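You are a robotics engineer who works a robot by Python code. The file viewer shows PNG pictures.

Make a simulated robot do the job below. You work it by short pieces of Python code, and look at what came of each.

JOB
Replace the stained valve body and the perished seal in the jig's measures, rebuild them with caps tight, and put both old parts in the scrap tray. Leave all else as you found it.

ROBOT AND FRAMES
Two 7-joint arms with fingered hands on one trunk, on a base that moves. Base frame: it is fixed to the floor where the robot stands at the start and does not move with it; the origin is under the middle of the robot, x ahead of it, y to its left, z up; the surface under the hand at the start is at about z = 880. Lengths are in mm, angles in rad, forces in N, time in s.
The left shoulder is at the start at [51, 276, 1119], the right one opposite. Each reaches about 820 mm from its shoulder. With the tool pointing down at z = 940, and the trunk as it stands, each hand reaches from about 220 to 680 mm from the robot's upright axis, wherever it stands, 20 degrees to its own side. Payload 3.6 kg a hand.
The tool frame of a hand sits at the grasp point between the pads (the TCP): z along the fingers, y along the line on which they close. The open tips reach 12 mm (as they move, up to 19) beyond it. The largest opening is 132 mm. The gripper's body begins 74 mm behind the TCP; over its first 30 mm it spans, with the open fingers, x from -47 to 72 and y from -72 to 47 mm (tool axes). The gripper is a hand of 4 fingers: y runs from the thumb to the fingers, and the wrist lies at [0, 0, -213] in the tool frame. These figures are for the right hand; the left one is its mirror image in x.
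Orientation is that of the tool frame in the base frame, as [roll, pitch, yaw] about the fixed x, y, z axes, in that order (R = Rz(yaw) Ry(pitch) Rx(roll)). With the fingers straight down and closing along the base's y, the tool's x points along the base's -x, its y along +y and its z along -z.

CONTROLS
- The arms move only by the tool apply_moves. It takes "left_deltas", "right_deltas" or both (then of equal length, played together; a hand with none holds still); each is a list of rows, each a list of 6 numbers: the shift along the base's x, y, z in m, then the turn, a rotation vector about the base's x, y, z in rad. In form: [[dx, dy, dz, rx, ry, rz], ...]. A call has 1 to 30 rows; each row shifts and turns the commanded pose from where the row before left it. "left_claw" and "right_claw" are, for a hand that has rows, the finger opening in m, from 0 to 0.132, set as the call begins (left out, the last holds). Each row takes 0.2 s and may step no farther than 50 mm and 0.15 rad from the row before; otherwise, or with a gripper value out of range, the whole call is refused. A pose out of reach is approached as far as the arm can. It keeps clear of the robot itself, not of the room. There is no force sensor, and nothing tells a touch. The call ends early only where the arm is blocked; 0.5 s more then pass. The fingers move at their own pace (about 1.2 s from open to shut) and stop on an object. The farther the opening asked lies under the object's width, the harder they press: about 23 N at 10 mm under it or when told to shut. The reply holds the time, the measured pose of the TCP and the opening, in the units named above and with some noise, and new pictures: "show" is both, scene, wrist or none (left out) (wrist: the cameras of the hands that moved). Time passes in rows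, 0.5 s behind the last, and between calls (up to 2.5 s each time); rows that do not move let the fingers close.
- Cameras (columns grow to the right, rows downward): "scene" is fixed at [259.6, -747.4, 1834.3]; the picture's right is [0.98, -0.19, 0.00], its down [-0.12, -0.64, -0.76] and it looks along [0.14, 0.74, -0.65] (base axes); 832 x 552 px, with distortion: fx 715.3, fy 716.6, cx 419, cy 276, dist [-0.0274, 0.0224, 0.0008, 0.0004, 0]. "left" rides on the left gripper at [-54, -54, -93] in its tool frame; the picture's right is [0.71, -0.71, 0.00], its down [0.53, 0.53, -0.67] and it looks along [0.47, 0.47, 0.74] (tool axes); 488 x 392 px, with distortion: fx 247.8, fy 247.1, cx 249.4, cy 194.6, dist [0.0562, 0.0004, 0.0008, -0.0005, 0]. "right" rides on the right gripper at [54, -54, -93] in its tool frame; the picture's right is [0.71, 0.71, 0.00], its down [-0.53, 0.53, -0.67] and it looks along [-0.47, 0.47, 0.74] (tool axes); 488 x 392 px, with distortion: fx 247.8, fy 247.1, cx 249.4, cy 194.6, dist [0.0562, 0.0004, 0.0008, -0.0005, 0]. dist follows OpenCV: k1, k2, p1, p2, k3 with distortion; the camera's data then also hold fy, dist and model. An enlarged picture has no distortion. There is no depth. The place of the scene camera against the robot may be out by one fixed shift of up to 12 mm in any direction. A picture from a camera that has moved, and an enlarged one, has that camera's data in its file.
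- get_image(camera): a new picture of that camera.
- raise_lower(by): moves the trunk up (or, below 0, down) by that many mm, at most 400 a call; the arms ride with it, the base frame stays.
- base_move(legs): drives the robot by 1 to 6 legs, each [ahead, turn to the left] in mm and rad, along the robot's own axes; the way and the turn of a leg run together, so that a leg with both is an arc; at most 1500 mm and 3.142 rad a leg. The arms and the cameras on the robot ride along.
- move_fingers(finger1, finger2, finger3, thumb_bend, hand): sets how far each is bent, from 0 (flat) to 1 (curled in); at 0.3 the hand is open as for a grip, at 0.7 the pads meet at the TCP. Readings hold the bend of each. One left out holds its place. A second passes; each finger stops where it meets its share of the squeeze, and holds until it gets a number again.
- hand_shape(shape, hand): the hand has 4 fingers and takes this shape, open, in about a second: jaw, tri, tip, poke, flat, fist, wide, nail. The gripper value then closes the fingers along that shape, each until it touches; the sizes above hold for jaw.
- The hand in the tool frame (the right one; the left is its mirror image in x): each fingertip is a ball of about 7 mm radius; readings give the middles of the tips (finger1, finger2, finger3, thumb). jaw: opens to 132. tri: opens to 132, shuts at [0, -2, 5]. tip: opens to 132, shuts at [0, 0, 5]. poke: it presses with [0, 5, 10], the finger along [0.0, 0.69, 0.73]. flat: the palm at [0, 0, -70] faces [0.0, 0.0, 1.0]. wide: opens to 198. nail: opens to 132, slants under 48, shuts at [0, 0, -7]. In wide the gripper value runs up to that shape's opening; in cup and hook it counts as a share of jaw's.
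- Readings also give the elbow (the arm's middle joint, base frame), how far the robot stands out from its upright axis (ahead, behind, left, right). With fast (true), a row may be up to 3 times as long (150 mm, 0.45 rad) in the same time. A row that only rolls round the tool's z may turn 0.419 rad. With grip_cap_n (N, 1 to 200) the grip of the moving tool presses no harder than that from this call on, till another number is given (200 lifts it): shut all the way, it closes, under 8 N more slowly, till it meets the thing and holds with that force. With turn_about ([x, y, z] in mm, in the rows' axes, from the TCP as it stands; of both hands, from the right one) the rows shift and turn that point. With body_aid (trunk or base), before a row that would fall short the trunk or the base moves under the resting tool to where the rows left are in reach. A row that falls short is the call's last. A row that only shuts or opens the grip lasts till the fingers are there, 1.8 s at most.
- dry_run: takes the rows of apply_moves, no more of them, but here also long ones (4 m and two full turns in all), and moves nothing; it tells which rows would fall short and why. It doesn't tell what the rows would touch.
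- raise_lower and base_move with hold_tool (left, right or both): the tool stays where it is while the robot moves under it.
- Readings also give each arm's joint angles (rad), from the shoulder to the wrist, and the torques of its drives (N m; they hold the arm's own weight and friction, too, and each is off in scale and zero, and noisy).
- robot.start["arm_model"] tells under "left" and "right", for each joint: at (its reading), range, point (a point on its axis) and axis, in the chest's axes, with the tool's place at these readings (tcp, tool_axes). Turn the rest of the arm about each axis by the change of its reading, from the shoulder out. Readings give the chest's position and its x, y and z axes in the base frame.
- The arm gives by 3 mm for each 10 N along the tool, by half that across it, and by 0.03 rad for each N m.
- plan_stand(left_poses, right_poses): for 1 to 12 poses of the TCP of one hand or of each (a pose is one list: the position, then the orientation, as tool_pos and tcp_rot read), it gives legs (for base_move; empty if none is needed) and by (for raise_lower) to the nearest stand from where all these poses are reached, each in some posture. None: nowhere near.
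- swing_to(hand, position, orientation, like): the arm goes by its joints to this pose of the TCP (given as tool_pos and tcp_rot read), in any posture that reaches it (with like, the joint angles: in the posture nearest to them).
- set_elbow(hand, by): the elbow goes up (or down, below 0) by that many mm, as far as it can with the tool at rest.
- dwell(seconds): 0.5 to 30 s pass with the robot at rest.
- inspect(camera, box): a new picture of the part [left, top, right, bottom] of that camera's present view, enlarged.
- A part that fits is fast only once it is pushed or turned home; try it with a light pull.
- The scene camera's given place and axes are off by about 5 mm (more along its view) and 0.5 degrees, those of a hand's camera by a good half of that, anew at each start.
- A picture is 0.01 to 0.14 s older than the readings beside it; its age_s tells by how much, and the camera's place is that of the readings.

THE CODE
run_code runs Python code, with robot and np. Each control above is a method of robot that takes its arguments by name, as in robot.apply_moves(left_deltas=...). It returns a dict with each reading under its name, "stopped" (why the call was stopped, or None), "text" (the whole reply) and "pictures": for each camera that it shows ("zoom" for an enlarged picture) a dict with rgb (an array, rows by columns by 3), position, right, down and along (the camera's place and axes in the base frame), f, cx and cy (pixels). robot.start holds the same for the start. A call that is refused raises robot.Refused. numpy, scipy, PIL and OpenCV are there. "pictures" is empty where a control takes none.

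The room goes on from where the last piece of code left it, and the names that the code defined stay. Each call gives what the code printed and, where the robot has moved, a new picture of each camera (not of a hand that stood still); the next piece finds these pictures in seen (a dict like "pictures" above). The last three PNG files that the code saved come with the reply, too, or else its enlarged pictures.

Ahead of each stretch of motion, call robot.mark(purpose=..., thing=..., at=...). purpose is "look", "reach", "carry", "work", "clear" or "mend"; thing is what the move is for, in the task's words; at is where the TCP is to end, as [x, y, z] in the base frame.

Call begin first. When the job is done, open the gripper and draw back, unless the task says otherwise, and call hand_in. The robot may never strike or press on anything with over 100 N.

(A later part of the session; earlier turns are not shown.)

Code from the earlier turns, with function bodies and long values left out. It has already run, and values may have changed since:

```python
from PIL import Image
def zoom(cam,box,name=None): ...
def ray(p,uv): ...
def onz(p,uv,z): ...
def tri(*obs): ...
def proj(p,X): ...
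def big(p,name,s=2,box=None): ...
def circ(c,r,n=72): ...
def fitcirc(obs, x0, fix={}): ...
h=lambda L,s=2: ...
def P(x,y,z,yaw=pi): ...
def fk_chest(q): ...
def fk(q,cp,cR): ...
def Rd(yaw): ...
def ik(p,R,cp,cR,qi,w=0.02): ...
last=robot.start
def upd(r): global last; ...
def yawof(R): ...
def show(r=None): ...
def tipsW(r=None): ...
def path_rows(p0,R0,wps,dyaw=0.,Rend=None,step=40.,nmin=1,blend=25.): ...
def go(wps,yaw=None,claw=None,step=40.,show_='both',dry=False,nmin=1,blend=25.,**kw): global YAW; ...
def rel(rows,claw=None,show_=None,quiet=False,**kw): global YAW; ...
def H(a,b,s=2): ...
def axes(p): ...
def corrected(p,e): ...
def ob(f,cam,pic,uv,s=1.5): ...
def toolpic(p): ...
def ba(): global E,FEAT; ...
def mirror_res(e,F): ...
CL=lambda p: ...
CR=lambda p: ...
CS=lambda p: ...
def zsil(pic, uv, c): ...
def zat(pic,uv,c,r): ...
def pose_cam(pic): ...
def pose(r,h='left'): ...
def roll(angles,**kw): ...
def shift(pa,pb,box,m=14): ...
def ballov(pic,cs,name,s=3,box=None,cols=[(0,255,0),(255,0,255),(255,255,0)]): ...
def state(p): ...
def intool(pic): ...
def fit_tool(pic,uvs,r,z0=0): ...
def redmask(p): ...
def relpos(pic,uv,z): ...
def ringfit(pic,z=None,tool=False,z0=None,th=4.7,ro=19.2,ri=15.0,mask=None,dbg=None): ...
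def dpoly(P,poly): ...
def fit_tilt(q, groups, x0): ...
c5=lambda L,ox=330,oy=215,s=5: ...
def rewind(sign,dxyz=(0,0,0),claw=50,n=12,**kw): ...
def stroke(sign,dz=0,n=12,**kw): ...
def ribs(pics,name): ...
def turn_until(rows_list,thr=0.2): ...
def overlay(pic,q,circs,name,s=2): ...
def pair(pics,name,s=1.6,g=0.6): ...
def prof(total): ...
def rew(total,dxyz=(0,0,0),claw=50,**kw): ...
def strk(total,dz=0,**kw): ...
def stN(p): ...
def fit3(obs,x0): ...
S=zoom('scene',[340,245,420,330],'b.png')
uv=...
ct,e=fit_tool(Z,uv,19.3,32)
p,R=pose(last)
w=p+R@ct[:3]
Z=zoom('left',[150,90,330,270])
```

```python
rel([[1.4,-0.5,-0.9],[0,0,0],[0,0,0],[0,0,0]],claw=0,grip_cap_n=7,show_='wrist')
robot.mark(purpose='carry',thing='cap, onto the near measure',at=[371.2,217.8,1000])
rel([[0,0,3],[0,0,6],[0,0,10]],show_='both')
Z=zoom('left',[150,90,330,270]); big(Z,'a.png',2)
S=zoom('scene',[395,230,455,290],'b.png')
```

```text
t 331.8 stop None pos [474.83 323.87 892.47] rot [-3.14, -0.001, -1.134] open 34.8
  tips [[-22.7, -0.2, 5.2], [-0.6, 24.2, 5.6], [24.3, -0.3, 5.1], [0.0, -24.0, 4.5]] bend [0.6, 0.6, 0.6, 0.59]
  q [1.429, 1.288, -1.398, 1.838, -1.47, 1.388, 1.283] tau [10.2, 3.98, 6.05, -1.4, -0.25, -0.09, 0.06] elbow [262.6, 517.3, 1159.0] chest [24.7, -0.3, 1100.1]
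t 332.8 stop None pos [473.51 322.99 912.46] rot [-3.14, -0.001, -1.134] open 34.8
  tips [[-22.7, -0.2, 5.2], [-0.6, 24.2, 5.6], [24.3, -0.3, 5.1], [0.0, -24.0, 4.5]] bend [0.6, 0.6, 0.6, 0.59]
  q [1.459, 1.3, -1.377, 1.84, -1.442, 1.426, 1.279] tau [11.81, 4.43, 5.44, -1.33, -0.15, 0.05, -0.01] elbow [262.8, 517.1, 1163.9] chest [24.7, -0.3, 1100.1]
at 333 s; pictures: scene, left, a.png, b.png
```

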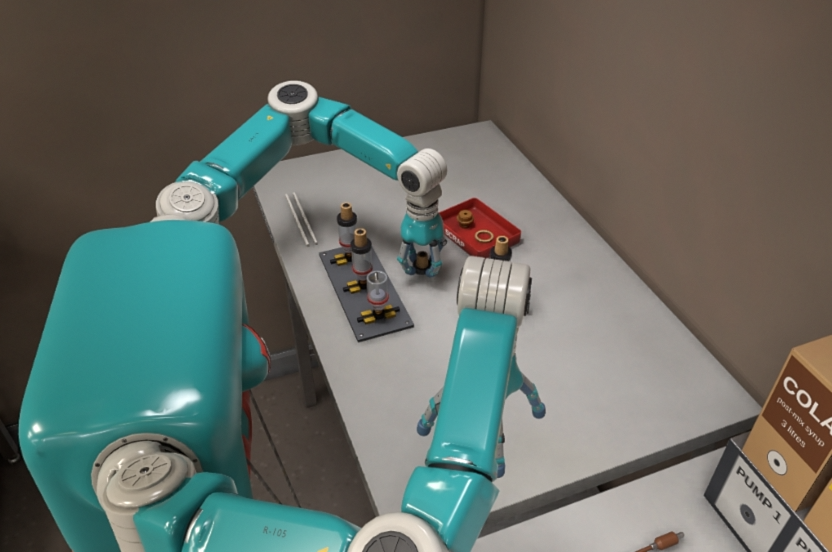

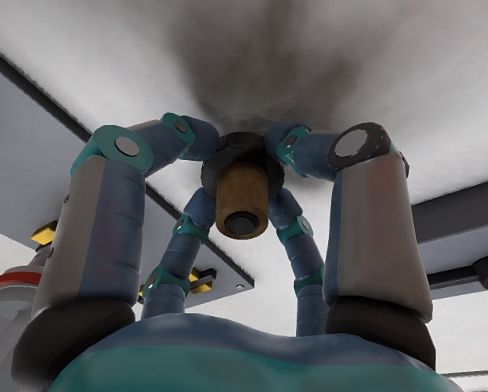

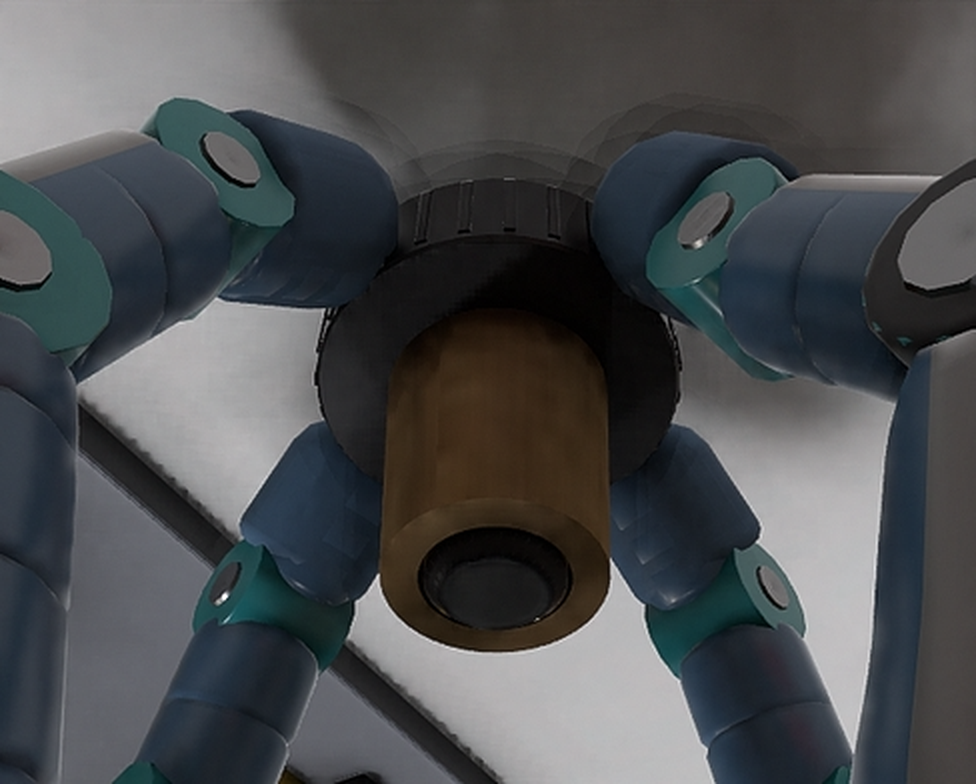

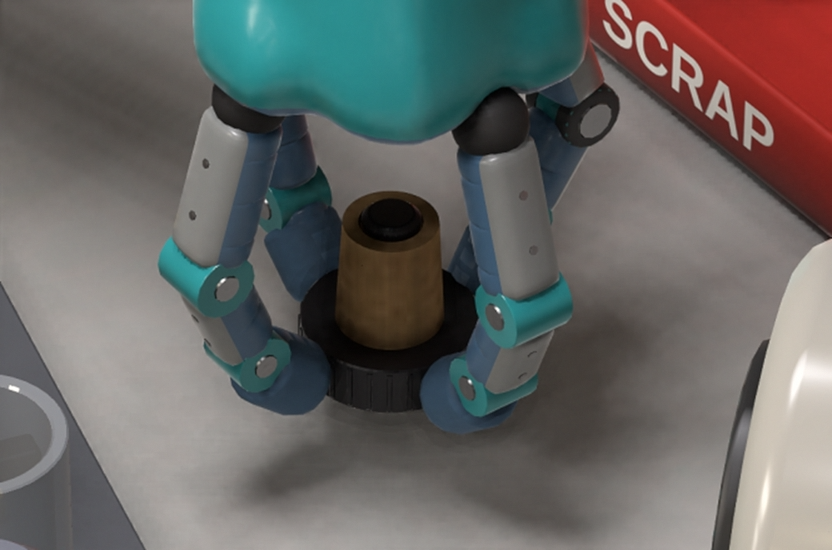

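```python
uv=h([(497,236),(425,248),(362,283),(327,335),(318,380),(330,430),(352,461),(378,481),(570,248),(632,283),(668,335),(678,380),(667,430),(640,463),(612,483)])
ct,e=fit_tool(Z,uv,19.3,0); print(ct,e)
go([[474,323.5,1046],[371.3,217.8,1046],[371.3,217.8,1016]],yaw=6.02,blend=30,step=34)
Z=zoom('left',[150,70,330,250]); big(Z,'a.png',2)
S=zoom('scene',[354,248,400,298]); big(S,'b.png',1.4)
```

```text
[ 0.87  0.76  2.33 19.3 ] 0.22
t 335.3 stop None pos [ 372.    217.63 1014.63] rot [-3.136, -0.002, -0.268] open 34.3
  tips [[-22.7, -0.2, 5.2], [-0.6, 24.2, 5.6], [24.3, -0.3, 5.1], [0.0, -24.0, 4.5]] bend [0.6, 0.6, 0.6, 0.59]
  q [1.81, 1.262, -1.358, 2.182, -1.18, 1.524, 2.599] tau [9.77, 1.89, 5.16, -2.78, -0.14, 0.01, -0.03] elbow [268.6, 486.1, 1232.7] chest [24.2, -0.3, 1097.9]
at 335 s; pictures: scene, left, a.png, b.png
```

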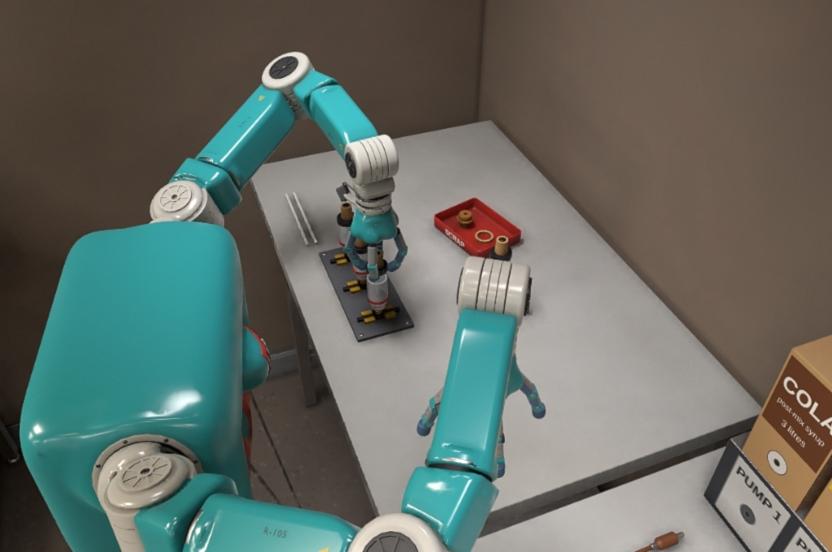

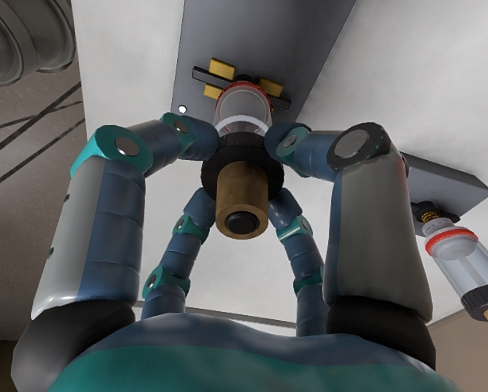

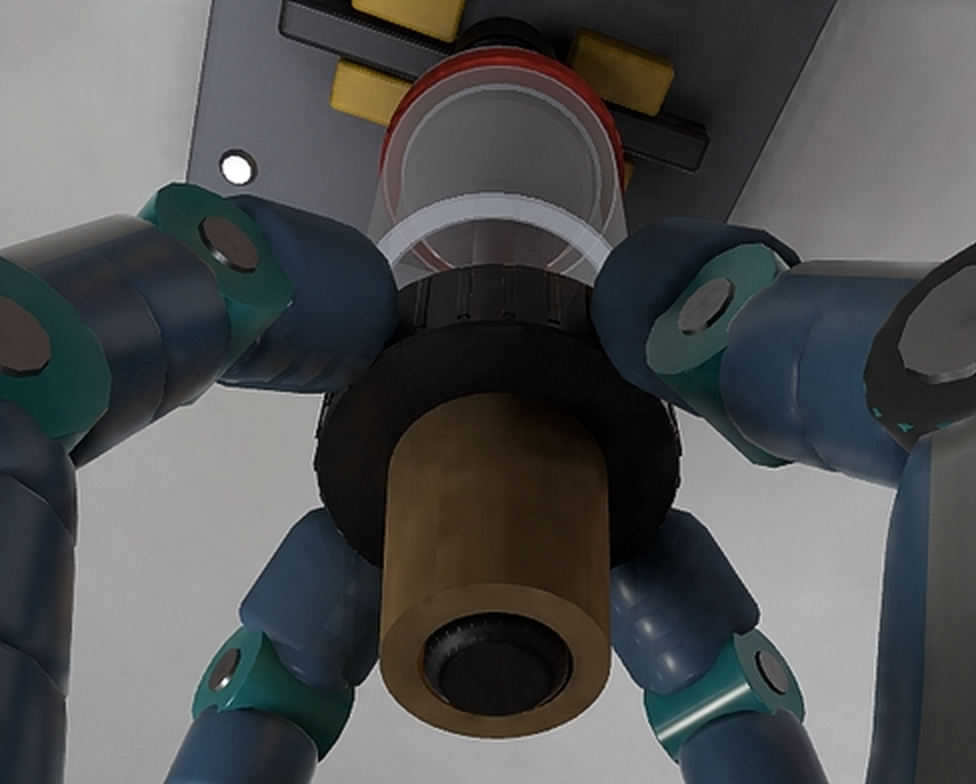

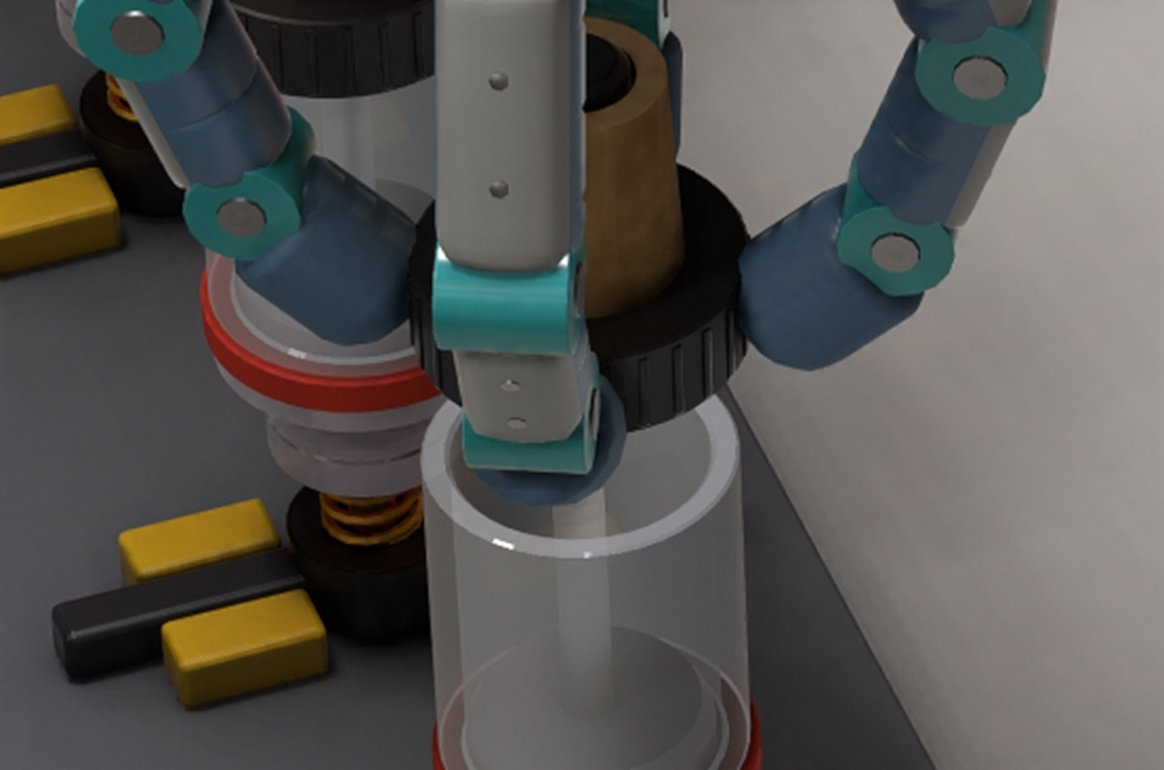

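```python
def lat(q,uv,z,ref):
    P=onz(q,uv,z); r=np.array(q['right'])[:2]; r=r/np.linalg.norm(r); return (P[:2]-ref)@r, r
ref=np.array([371.,217.7])
qs=CS(S); qw=CL(Z)
a1,r1=lat(qs,H(581,310,1.4),1007,ref); b1,_=lat(qs,H(579.5,515,1.4),972,ref); c1,_=lat(qs,H(580.5,452,1.4),984,ref)
a2,r2=lat(qw,H(498,452),1013,ref); b2,_=lat(qw,H(494,245),965,ref); c2,_=lat(qw,H(497,300),984,ref)
print('scene cap,stem,chamber',a1,b1,c1,r1); print('wrist',a2,b2,c2,r2)
print('cap-stem',np.linalg.solve([r1,r2],[a1-b1,a2-b2]),'cap-chamber',np.linalg.solve([r1,r2],[a1-c1,a2-c2]))
uvr=h([(497,193),(440,202),(400,222),(380,241),(555,202),(595,225),(612,244)])
print(fitcirc([(intool(Z),uvr)],[0,0,30,18.3],{2:30.3,3:18.3}))
```

```text
scene cap,stem,chamber 1.2274392073534428 -0.4833221159490165 0.21014574061731203 [ 0.98 -0.18]
wrist 0.944554420425674 -0.5452926725575233 0.2909386467051562 [0.87 0.5 ]
cap-stem [ 1.74 -0.03] cap-chamber [ 0.97 -0.37]
(array([-0.72,  0.02, 30.3 , 18.3 ]), 0.12)
at 335 s; pictures: none, as the robot has not moved
```

```python
rel([[-1.4,0,-2],[0,0,-3],[0,0,-3.5],[0,0,-3.5],[0,0,-2.8]],show_='both')
N0=zoom('left',[150,90,330,270]); big(N0,'a.png',2)
S=zoom('scene',[354,252,400,302]); big(S,'b.png',1.4)
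SN2=zoom('scene',[340,245,420,330]); print(stN(SN2))
```

```text
t 336.7 stop None pos [ 370.34  217.72 1000.5 ] rot [-3.136, 0.0, -0.268] open 34.1
  tips [[-22.7, -0.2, 5.2], [-0.6, 24.2, 5.6], [24.3, -0.3, 5.1], [0.0, -24.0, 4.5]] bend [0.6, 0.6, 0.6, 0.59]
  q [1.784, 1.26, -1.37, 2.203, -1.211, 1.497, 2.609] tau [10.44, 1.94, 4.85, -1.75, -0.1, 0.03, -0.04] elbow [269.4, 490.2, 1226.7] chest [24.3, -0.2, 1097.9]
('cork', array([ 16.46, -13.09,   0.66]), 'seal', array([ 2.91, -1.82,  0.8 ]), 'bar', array([0.7 , 0.27, 0.95]))
at 337 s; pictures: scene, left, a.png, b.png
```

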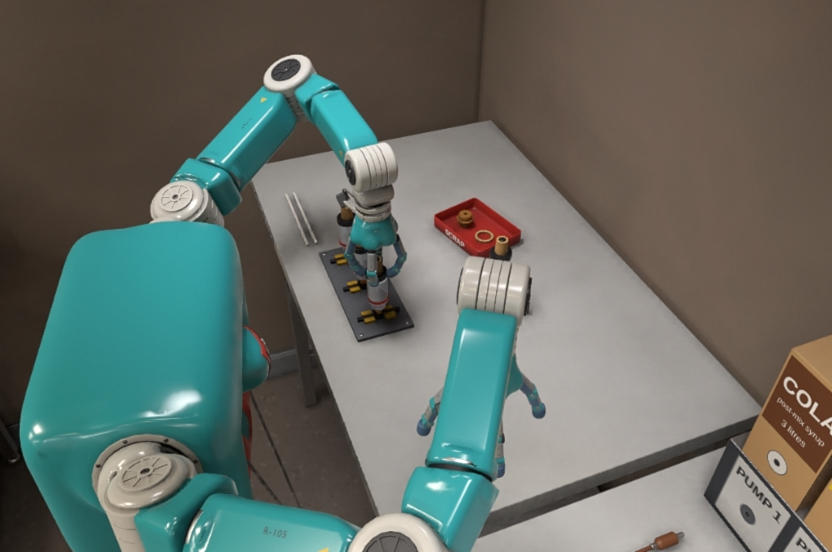

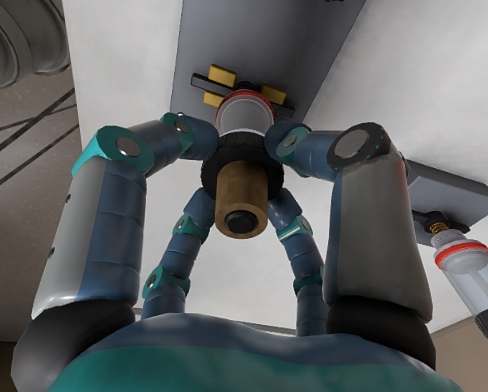

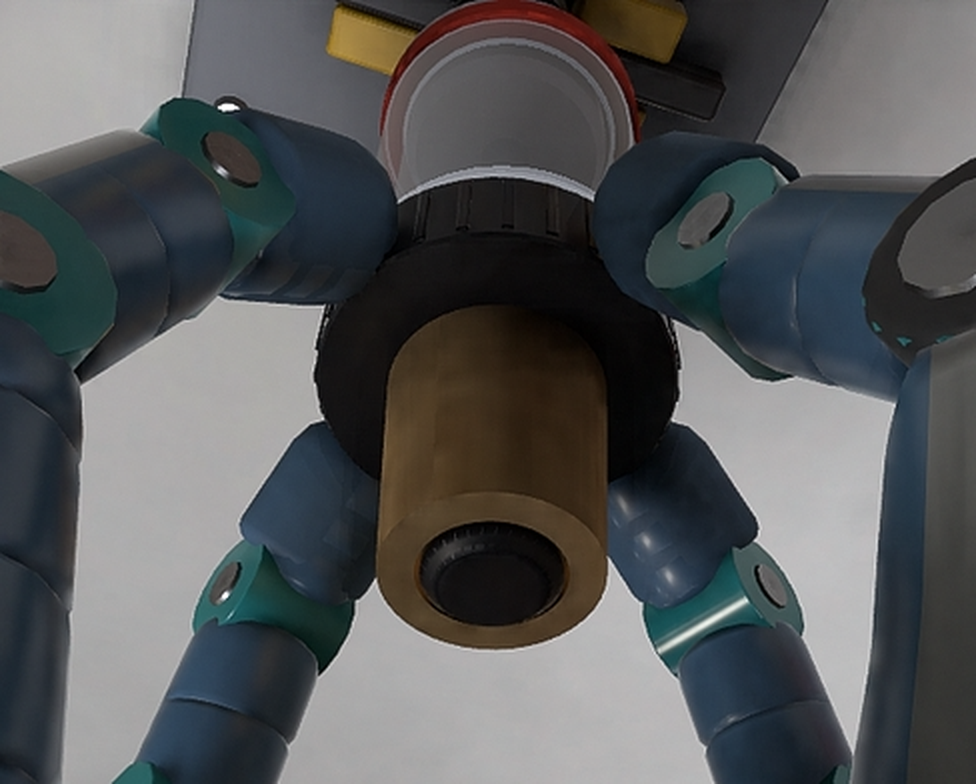

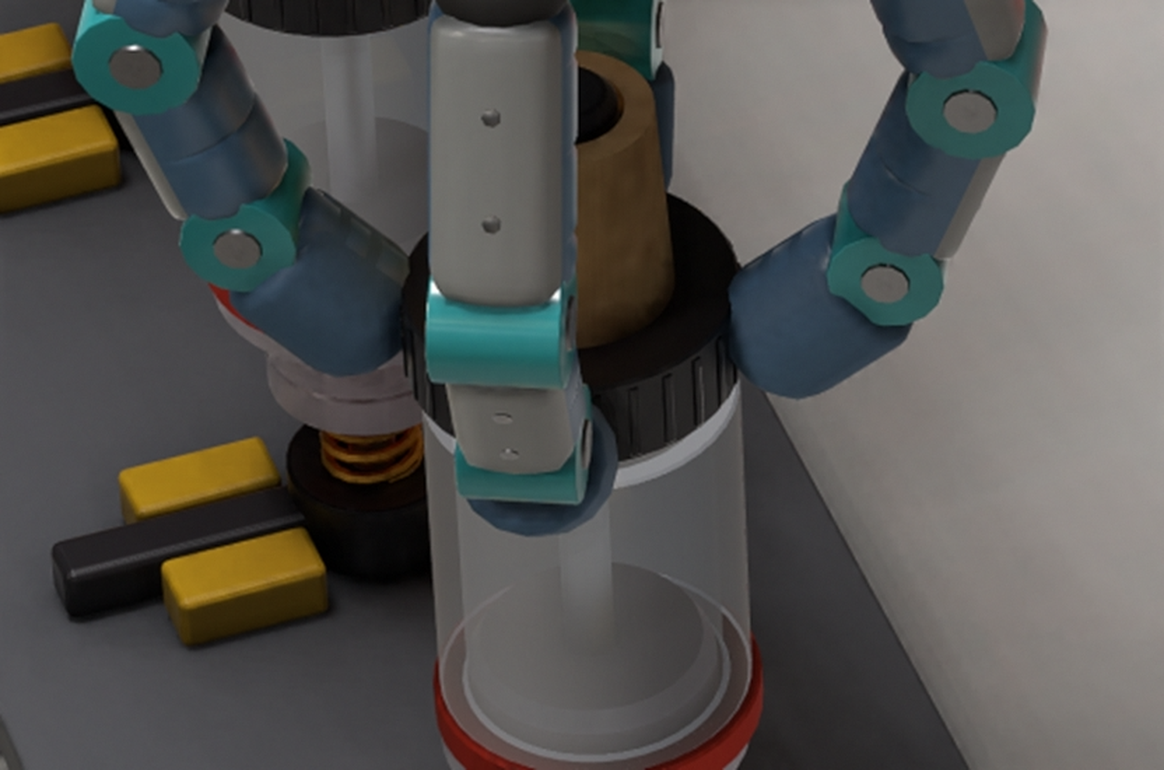

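```python
robot.mark(purpose='work',thing='screw the cap of the near measure tight',at=[371,217.8,994])
a=prof(-5.44)
rows=[[0.3,0,-0.8,a[0]]]+[[0,0,0,x] for x in a[1:]]
rel(rows,show_='both')
N1=zoom('left',[150,90,330,270]); pair([N0,N1],'a.png')
S=zoom('scene',[354,252,400,302]); big(S,'b.png',1.4)
SN2=zoom('scene',[340,245,420,330]); print(stN(SN2))
```

```text
t 340.2 stop None pos [ 371.84  217.2  1000.45] rot [-3.138, 0.0, 0.575] open 34.1
  tips [[-22.7, -0.2, 5.2], [-0.6, 24.2, 5.6], [24.3, -0.3, 5.1], [0.0, -24.0, 4.5]] bend [0.6, 0.6, 0.6, 0.59]
  q [1.386, 1.127, -0.878, 2.192, -1.325, 1.791, -2.74] tau [10.45, 3.93, 5.3, -1.7, -0.01, 0.03, -0.06] elbow [295.6, 490.8, 1144.1] chest [24.1, -1.0, 1100.7]
('cork', array([  2.96, -10.98,   0.94]), 'seal', array([ 3.34, -1.58,  0.81]), 'bar', array([ 0.09, -1.59,  0.93]))
at 340 s; pictures: scene, left, a.png, b.png
```

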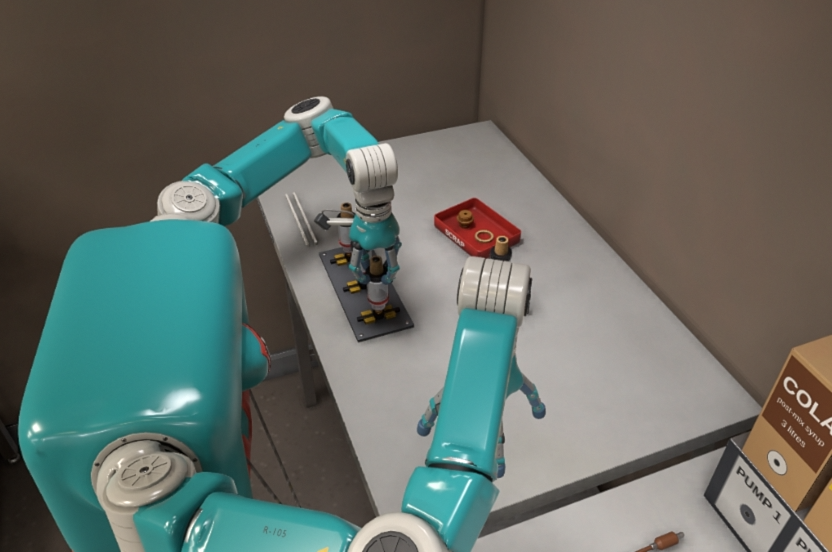

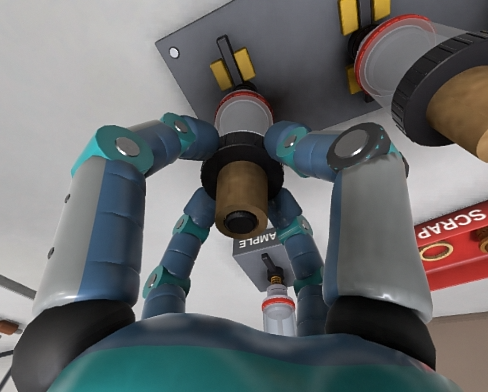

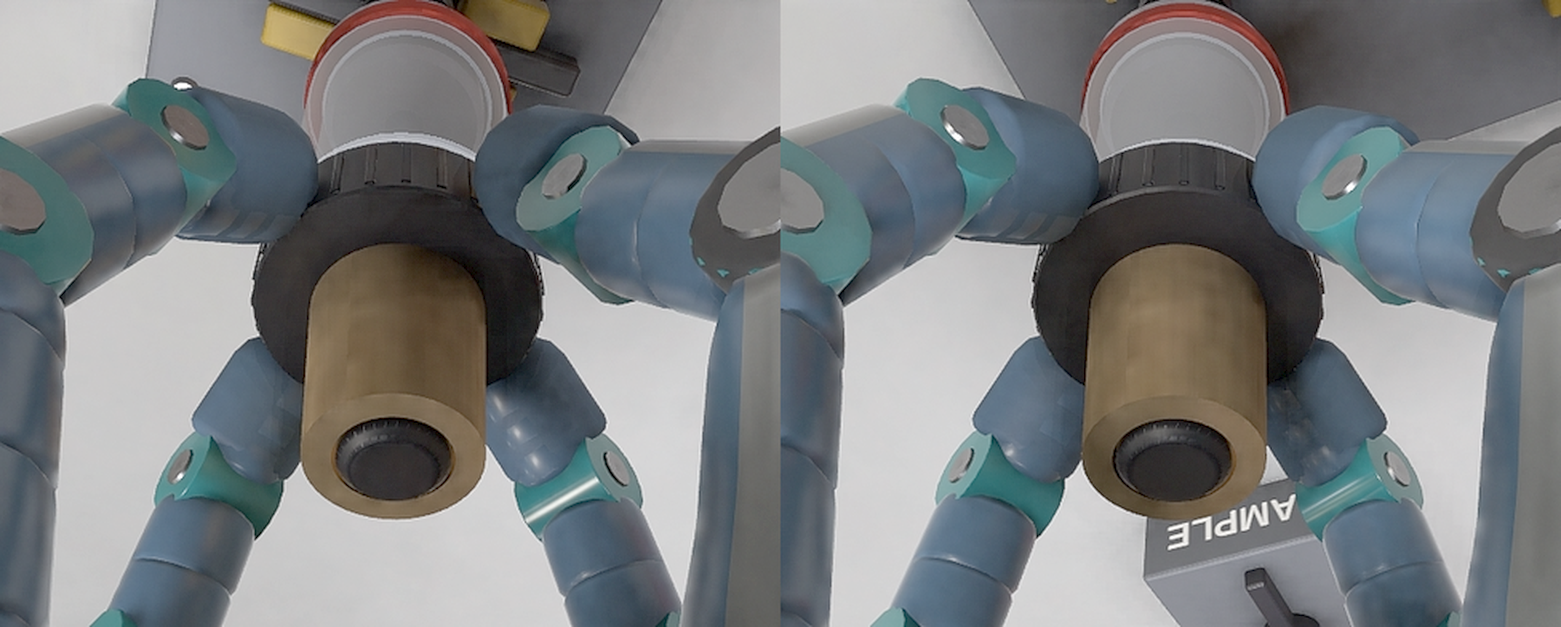

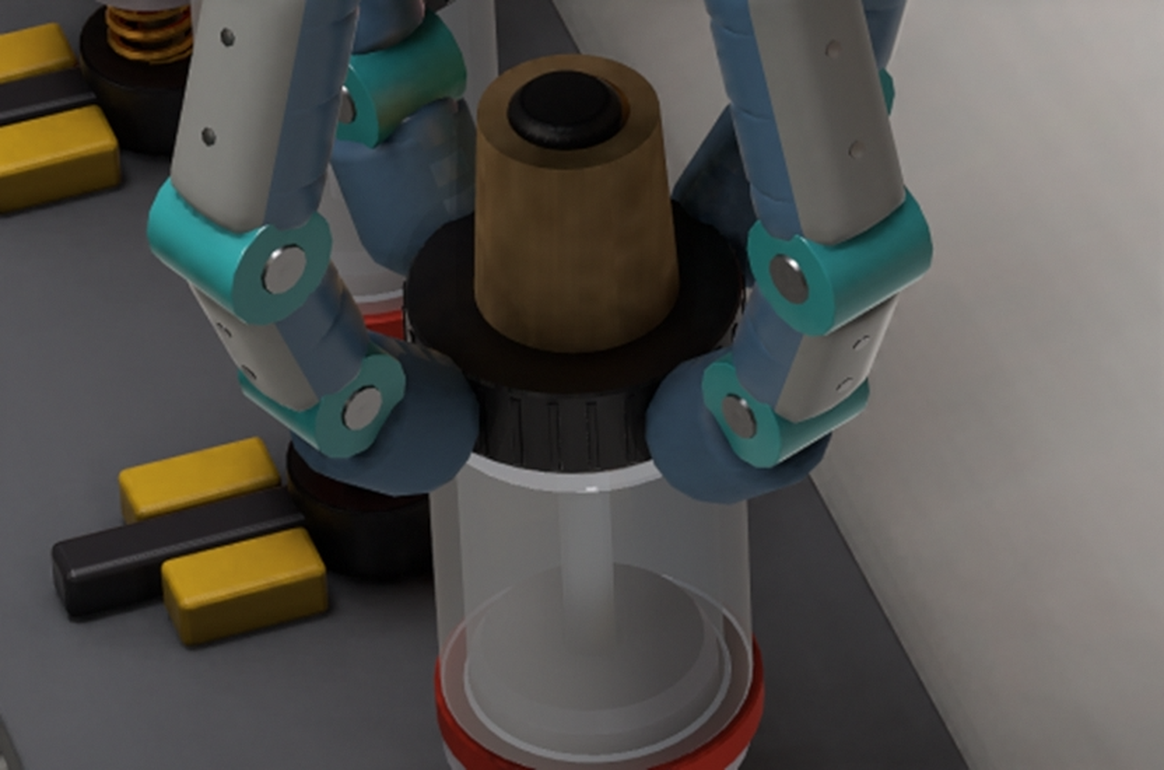

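```python
rew(5.44,(-0.5,0.4,-2.8))
SN2=zoom('scene',[340,245,420,330]); print(stN(SN2))
rel([[0,0,0]]*2,claw=0,grip_cap_n=8,show_='wrist')
N0=zoom('left',[150,90,330,270])
strk(-5.44,dz=-1.0,show_='both')
N1=zoom('left',[150,90,330,270]); pair([N0,N1],'a.png')
S=zoom('scene',[354,252,400,302]); big(S,'b.png',1.4)
SN2=zoom('scene',[340,245,420,330]); print(stN(SN2))
```

```text
t 344.7 stop None pos [371.7 218.8 996.5] rot [3.141, 0.001, -0.262] open 48.5
  tips [[-31.6, -0.4, 6.1], [-0.1, 32.6, 5.5], [32.2, 0.2, 4.9], [-0.3, -30.8, 5.3]] bend [0.55, 0.55, 0.55, 0.55]
  q [1.754, 1.26, -1.353, 2.208, -1.227, 1.497, 2.62] tau [10.31, 1.31, 4.57, -2.78, -0.05, 0.15, -0.01] elbow [269.7, 491.2, 1221.3] chest [24.0, -0.2, 1098.2]
('cork', array([ 21.12, -15.64,   0.61]), 'seal', array([ 2.95, -0.46,  0.8 ]), 'bar', array([-0.09, -1.23,  0.95]))
t 346.0 stop None pos [371.26 218.72 997.04] rot [3.141, 0.002, -0.267] open 33.5
  tips [[-22.9, 0.9, 4.8], [-0.3, 24.4, 5.9], [24.0, 0.7, 4.4], [-0.4, -22.5, 5.1]] bend [0.6, 0.6, 0.6, 0.6]
  q [1.754, 1.26, -1.353, 2.208, -1.227, 1.497, 2.615] tau [9.78, 2.55, 5.31, -2.2, -0.13, 0.04, 0.01] elbow [269.7, 491.2, 1221.3] chest [24.0, -0.3, 1098.2]
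t 349.4 stop None pos [371.84 218.67 995.82] rot [-3.136, 0.006, 0.579] open 33.8
  tips [[-22.9, 0.9, 4.8], [-0.3, 24.4, 5.9], [24.0, 0.7, 4.4], [-0.4, -22.5, 5.1]] bend [0.6, 0.6, 0.6, 0.6]
  q [1.389, 1.138, -0.901, 2.196, -1.325, 1.77, -2.744] tau [10.44, 3.75, 5.95, -1.49, 0.06, 0.08, -0.02] elbow [293.4, 489.3, 1149.0] chest [23.8, 0.2, 1099.6]
('cork', array([  2.17, -12.3 ,   0.96]), 'seal', array([ 2.16, -3.71,  0.81]), 'bar', array([-0.8 , -1.93,  0.89]))
at 349 s; pictures: scene, left, a.png, b.png
```

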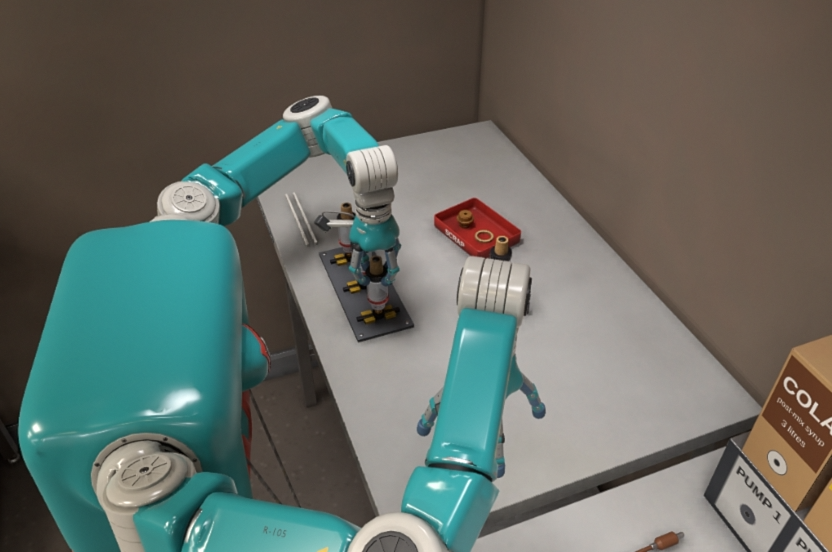

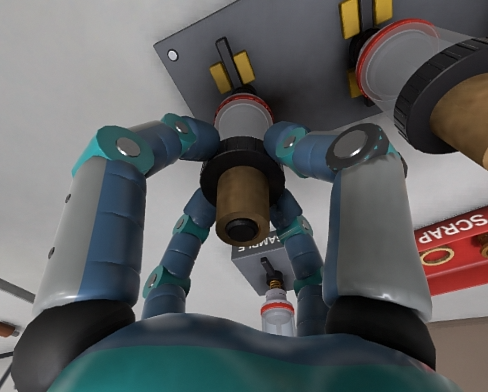

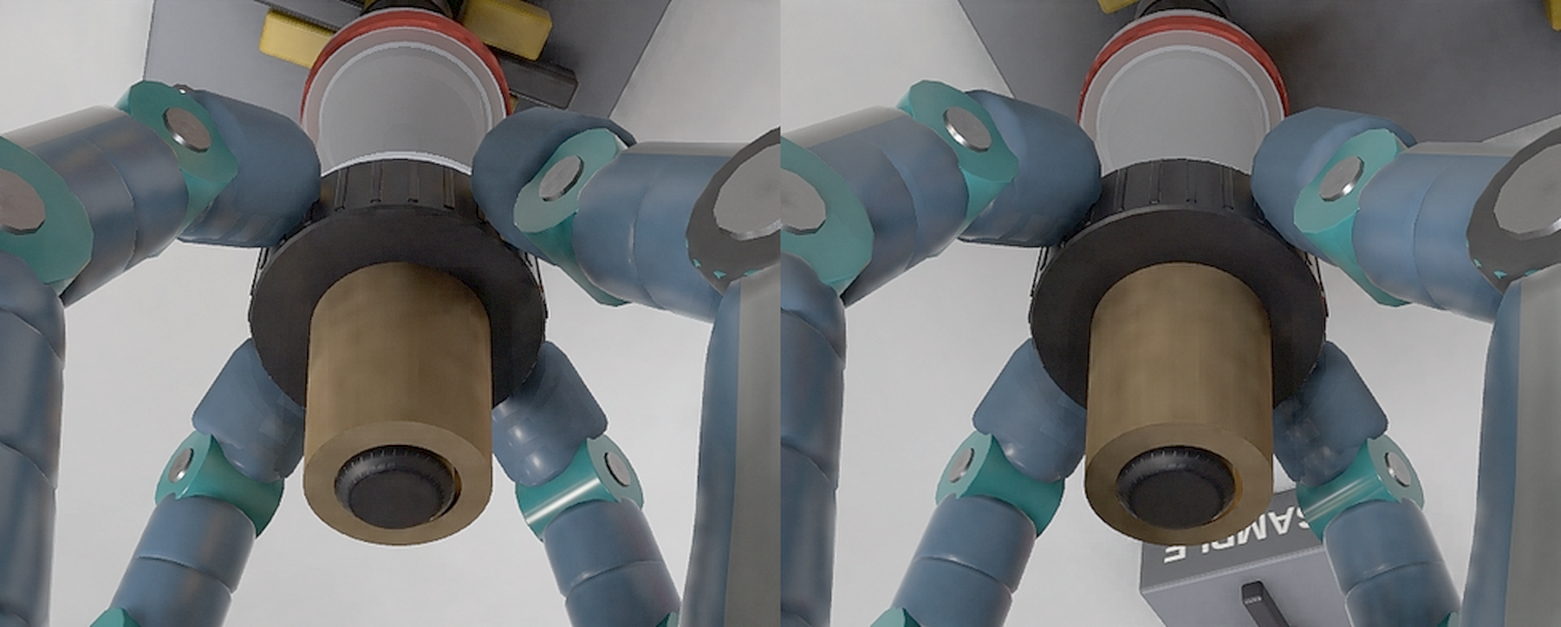

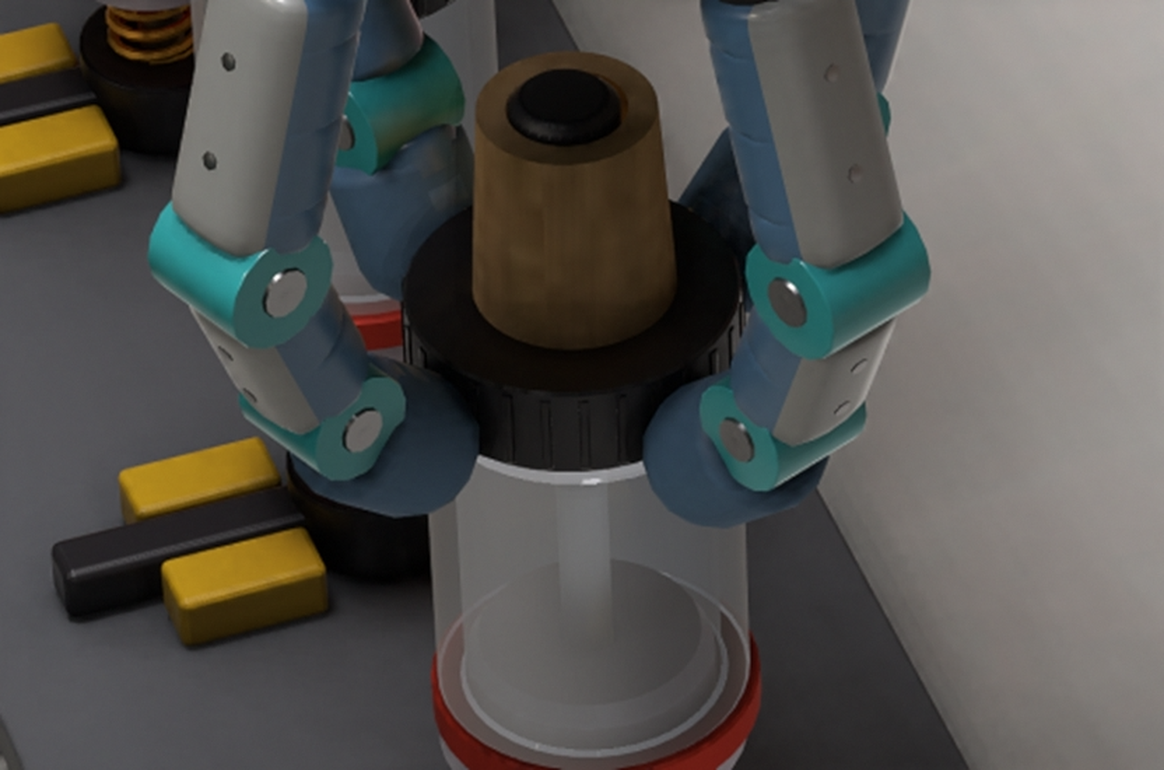

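```python
rew(5.44,(-0.4,-0.7,-0.2))
rel([[0,0,0]]*2,claw=0,grip_cap_n=8,quiet=True)
strk(-5.44,dz=-1.0)
SN2=zoom('scene',[340,245,420,330]); print(stN(SN2))
rew(5.44,(0,0,0.3))
rel([[0,0,0]]*2,claw=0,grip_cap_n=8,show_='wrist')
N0=zoom('left',[150,90,330,270])
strk(-5.44,dz=-1.0,show_='both')
N1=zoom('left',[150,90,330,270]); pair([N0,N1],'a.png')
S=zoom('scene',[354,252,400,302]); big(S,'b.png',1.4)
SN2=zoom('scene',[340,245,420,330]); print(stN(SN2))
```

```text
t 354.0 stop None pos [371.  218.6 996.5] rot [-3.139, 0.001, -0.261] open 49.2
  tips [[-32.0, -0.1, 4.9], [-0.3, 31.5, 4.8], [33.1, 0.1, 4.5], [-0.1, -32.0, 5.6]] bend [0.55, 0.55, 0.55, 0.55]
  q [1.744, 1.257, -1.34, 2.211, -1.234, 1.501, 2.627] tau [9.89, 1.47, 4.79, -2.36, -0.1, 0.0, 0.03] elbow [271.9, 489.4, 1222.3] chest [23.6, -1.0, 1098.4]
t 358.7 stop None pos [369.4 218.8 995.2] rot [-3.138, 0.004, 0.573] open 33.3
  tips [[-22.3, 0.4, 4.9], [-0.7, 23.9, 5.1], [23.9, -0.7, 5.1], [-0.7, -22.2, 4.6]] bend [0.6, 0.6, 0.6, 0.6]
  q [1.398, 1.14, -0.902, 2.199, -1.321, 1.772, -2.742] tau [10.1, 2.74, 4.9, -2.04, -0.1, 0.08, -0.02] elbow [292.8, 490.8, 1146.5] chest [24.3, 0.8, 1097.4]
('cork', array([ 1.04, -7.57,  0.96]), 'seal', array([ 1.17, -2.21,  0.81]), 'bar', array([-1.14, -1.7 ,  0.9 ]))
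t 363.4 stop None pos [371.  218.5 993.8] rot [-3.136, 0.002, -0.267] open 49.0
  tips [[-32.2, -0.5, 5.3], [-0.5, 31.8, 5.2], [32.2, 0.3, 4.1], [0.2, -30.6, 5.2]] bend [0.55, 0.55, 0.55, 0.55]
  q [1.765, 1.257, -1.368, 2.21, -1.229, 1.492, 2.62] tau [9.53, 2.13, 5.24, -1.72, -0.18, -0.06, -0.04] elbow [272.1, 489.3, 1224.3] chest [24.4, 0.9, 1097.4]
t 364.6 stop None pos [370.74 218.14 993.68] rot [-3.139, 0.003, -0.268] open 34.4
  tips [[-23.6, 0.3, 4.8], [-0.4, 23.7, 5.3], [24.3, 0.8, 4.8], [0.0, -22.6, 5.1]] bend [0.6, 0.59, 0.6, 0.6]
  q [1.763, 1.257, -1.367, 2.211, -1.229, 1.491, 2.616] tau [9.99, 1.74, 5.45, -1.52, -0.24, 0.07, -0.01] elbow [268.7, 488.5, 1223.6] chest [24.3, 0.8, 1097.4]
t 368.0 stop None pos [370.67 218.09 993.32] rot [-3.136, 0.003, 0.577] open 34.4
  tips [[-23.6, 0.3, 4.8], [-0.4, 23.7, 5.3], [24.3, 0.8, 4.8], [0.0, -22.6, 5.1]] bend [0.6, 0.6, 0.6, 0.6]
  q [1.389, 1.14, -0.901, 2.201, -1.328, 1.768, -2.74] tau [10.36, 3.15, 5.02, -1.66, -0.14, 0.15, -0.02] elbow [292.4, 489.2, 1143.8] chest [25.3, -1.5, 1100.4]
('cork', array([ 0.01, -7.59,  0.96]), 'seal', array([ 1.86, -3.96,  0.69]), 'bar', array([-0.58, -2.4 ,  0.85]))
at 368 s; pictures: scene, a.png, b.png
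```

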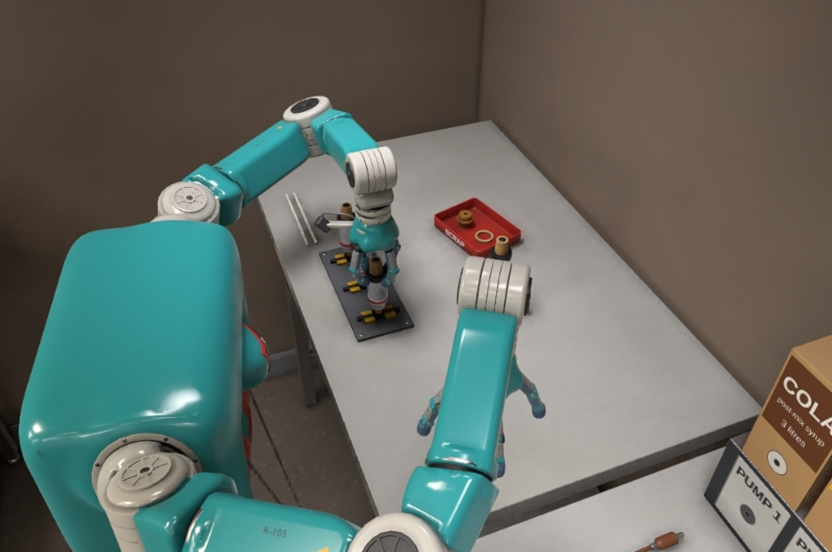

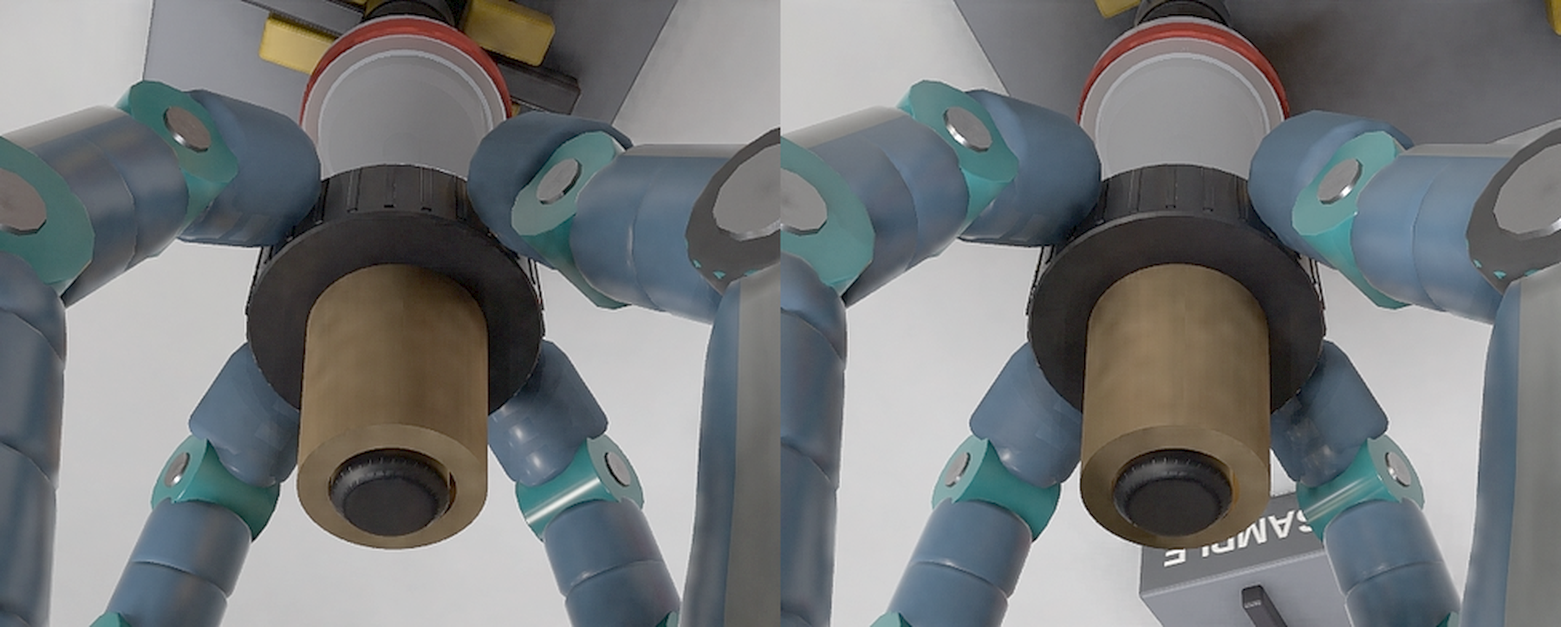

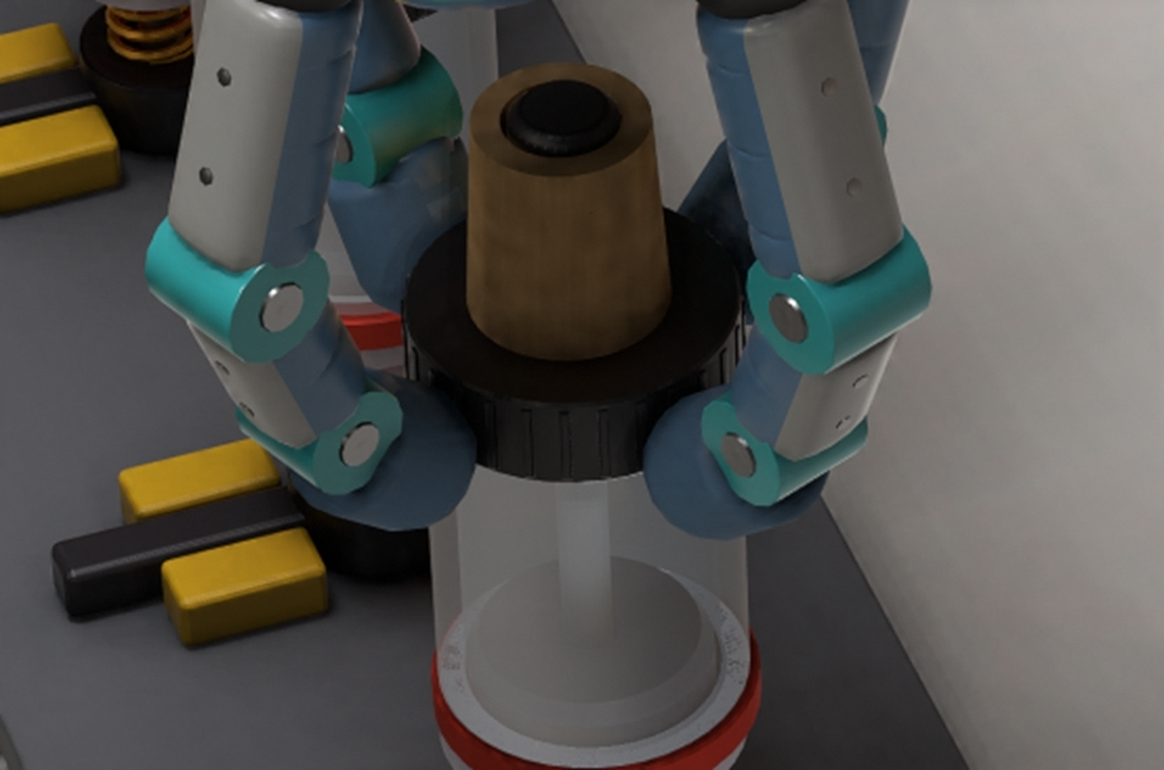

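```python
rew(5.44,(0.2,-0.5,1.2))
SN2=zoom('scene',[340,245,420,330]); print(stN(SN2))
rel([[0,0,0]]*2,claw=0,grip_cap_n=200,show_='wrist')
P=[zoom('left',[150,90,330,270])]
strk(-3.0,dz=-0.5,show_='wrist')
P.append(zoom('left',[150,90,330,270]))
roll([-0.25,-0.25,-0.15],show_='both')
P.append(zoom('left',[150,90,330,270]))
def crops(pics,name,box=(140,70,350,345),s=2.4):
    w,hh=box[2]-box[0],box[3]-box[1]
    W=Image.new('RGB',(w*len(pics),hh))
    for i,p in enumerate(pics): W.paste(Image.fromarray(p['rgb']).crop(box),(w*i,0))
    W.resize((int(W.width*s),int(W.height*s)),Image.LANCZOS).point(lambda v:255*(v/255)**0.55).save(name)
crops(P,'a.png')
SN2=zoom('scene',[340,245,420,330],'b.png'); print(stN(SN2))
```

```text
t 372.7 stop None pos [371.1 217.1 995.5] rot [-3.139, 0.004, -0.264] open 48.6
  tips [[-31.4, -0.1, 5.3], [0.7, 30.3, 4.5], [31.8, -0.2, 6.0], [0.6, -31.3, 5.1]] bend [0.55, 0.55, 0.55, 0.55]
  q [1.749, 1.253, -1.349, 2.21, -1.23, 1.499, 2.625] tau [10.12, 1.35, 4.9, -2.31, -0.08, 0.06, -0.07] elbow [271.1, 486.1, 1220.6] chest [25.3, -1.7, 1100.3]
('cork', array([20.68,  4.84,  0.62]), 'seal', array([ 2.08, -0.9 ,  0.8 ]), 'bar', array([-0.41, -1.19,  0.95]))
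t 374.0 stop None pos [370.61 217.3  995.24] rot [-3.139, 0.005, -0.266] open 33.7
  tips [[-21.7, 0.2, 4.5], [-0.3, 22.7, 5.2], [23.4, 0.1, 5.0], [0.3, -23.1, 4.7]] bend [0.61, 0.6, 0.6, 0.6]
  q [1.747, 1.251, -1.349, 2.21, -1.232, 1.499, 2.623] tau [10.13, 1.76, 5.94, -1.81, -0.01, 0.03, -0.03] elbow [271.1, 486.1, 1220.6] chest [25.3, -1.5, 1100.3]
t 376.4 stop None pos [370.4  218.51 994.41] rot [-3.139, 0.0, 3.02] open 33.6
  tips [[-21.7, 0.2, 4.5], [-0.3, 22.7, 5.2], [23.4, 0.1, 5.0], [-0.2, -22.2, 4.0]] bend [0.61, 0.6, 0.6, 0.6]
  q [1.553, 1.211, -1.096, 2.204, -1.276, 1.637, -0.332] tau [10.42, 2.88, 5.38, -1.41, -0.01, -0.08, -0.1] elbow [281.0, 490.7, 1179.6] chest [24.4, 0.8, 1095.1]
t 377.3 stop None pos [370.34 217.23 993.83] rot [-3.133, 0.001, 2.371] open 33.0
  tips [[-18.8, -0.1, 4.0], [0.3, 19.0, 3.6], [19.3, -0.1, 4.1], [0.0, -19.1, 3.0]] bend [0.64, 0.63, 0.63, 0.6]
  q [1.511, 1.196, -1.047, 2.203, -1.285, 1.665, -0.974] tau [10.0, 3.56, 5.11, -1.53, -0.22, 0.19, -0.09] elbow [284.1, 496.2, 1174.9] chest [26.2, -1.8, 1096.6]
('cork', array([-4.86, -0.88,  0.74]), 'seal', array([-4.58,  0.2 ,  0.78]), 'bar', array([-0.86, -0.92,  0.96]))
at 379 s; pictures: scene, left, a.png, b.png
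```

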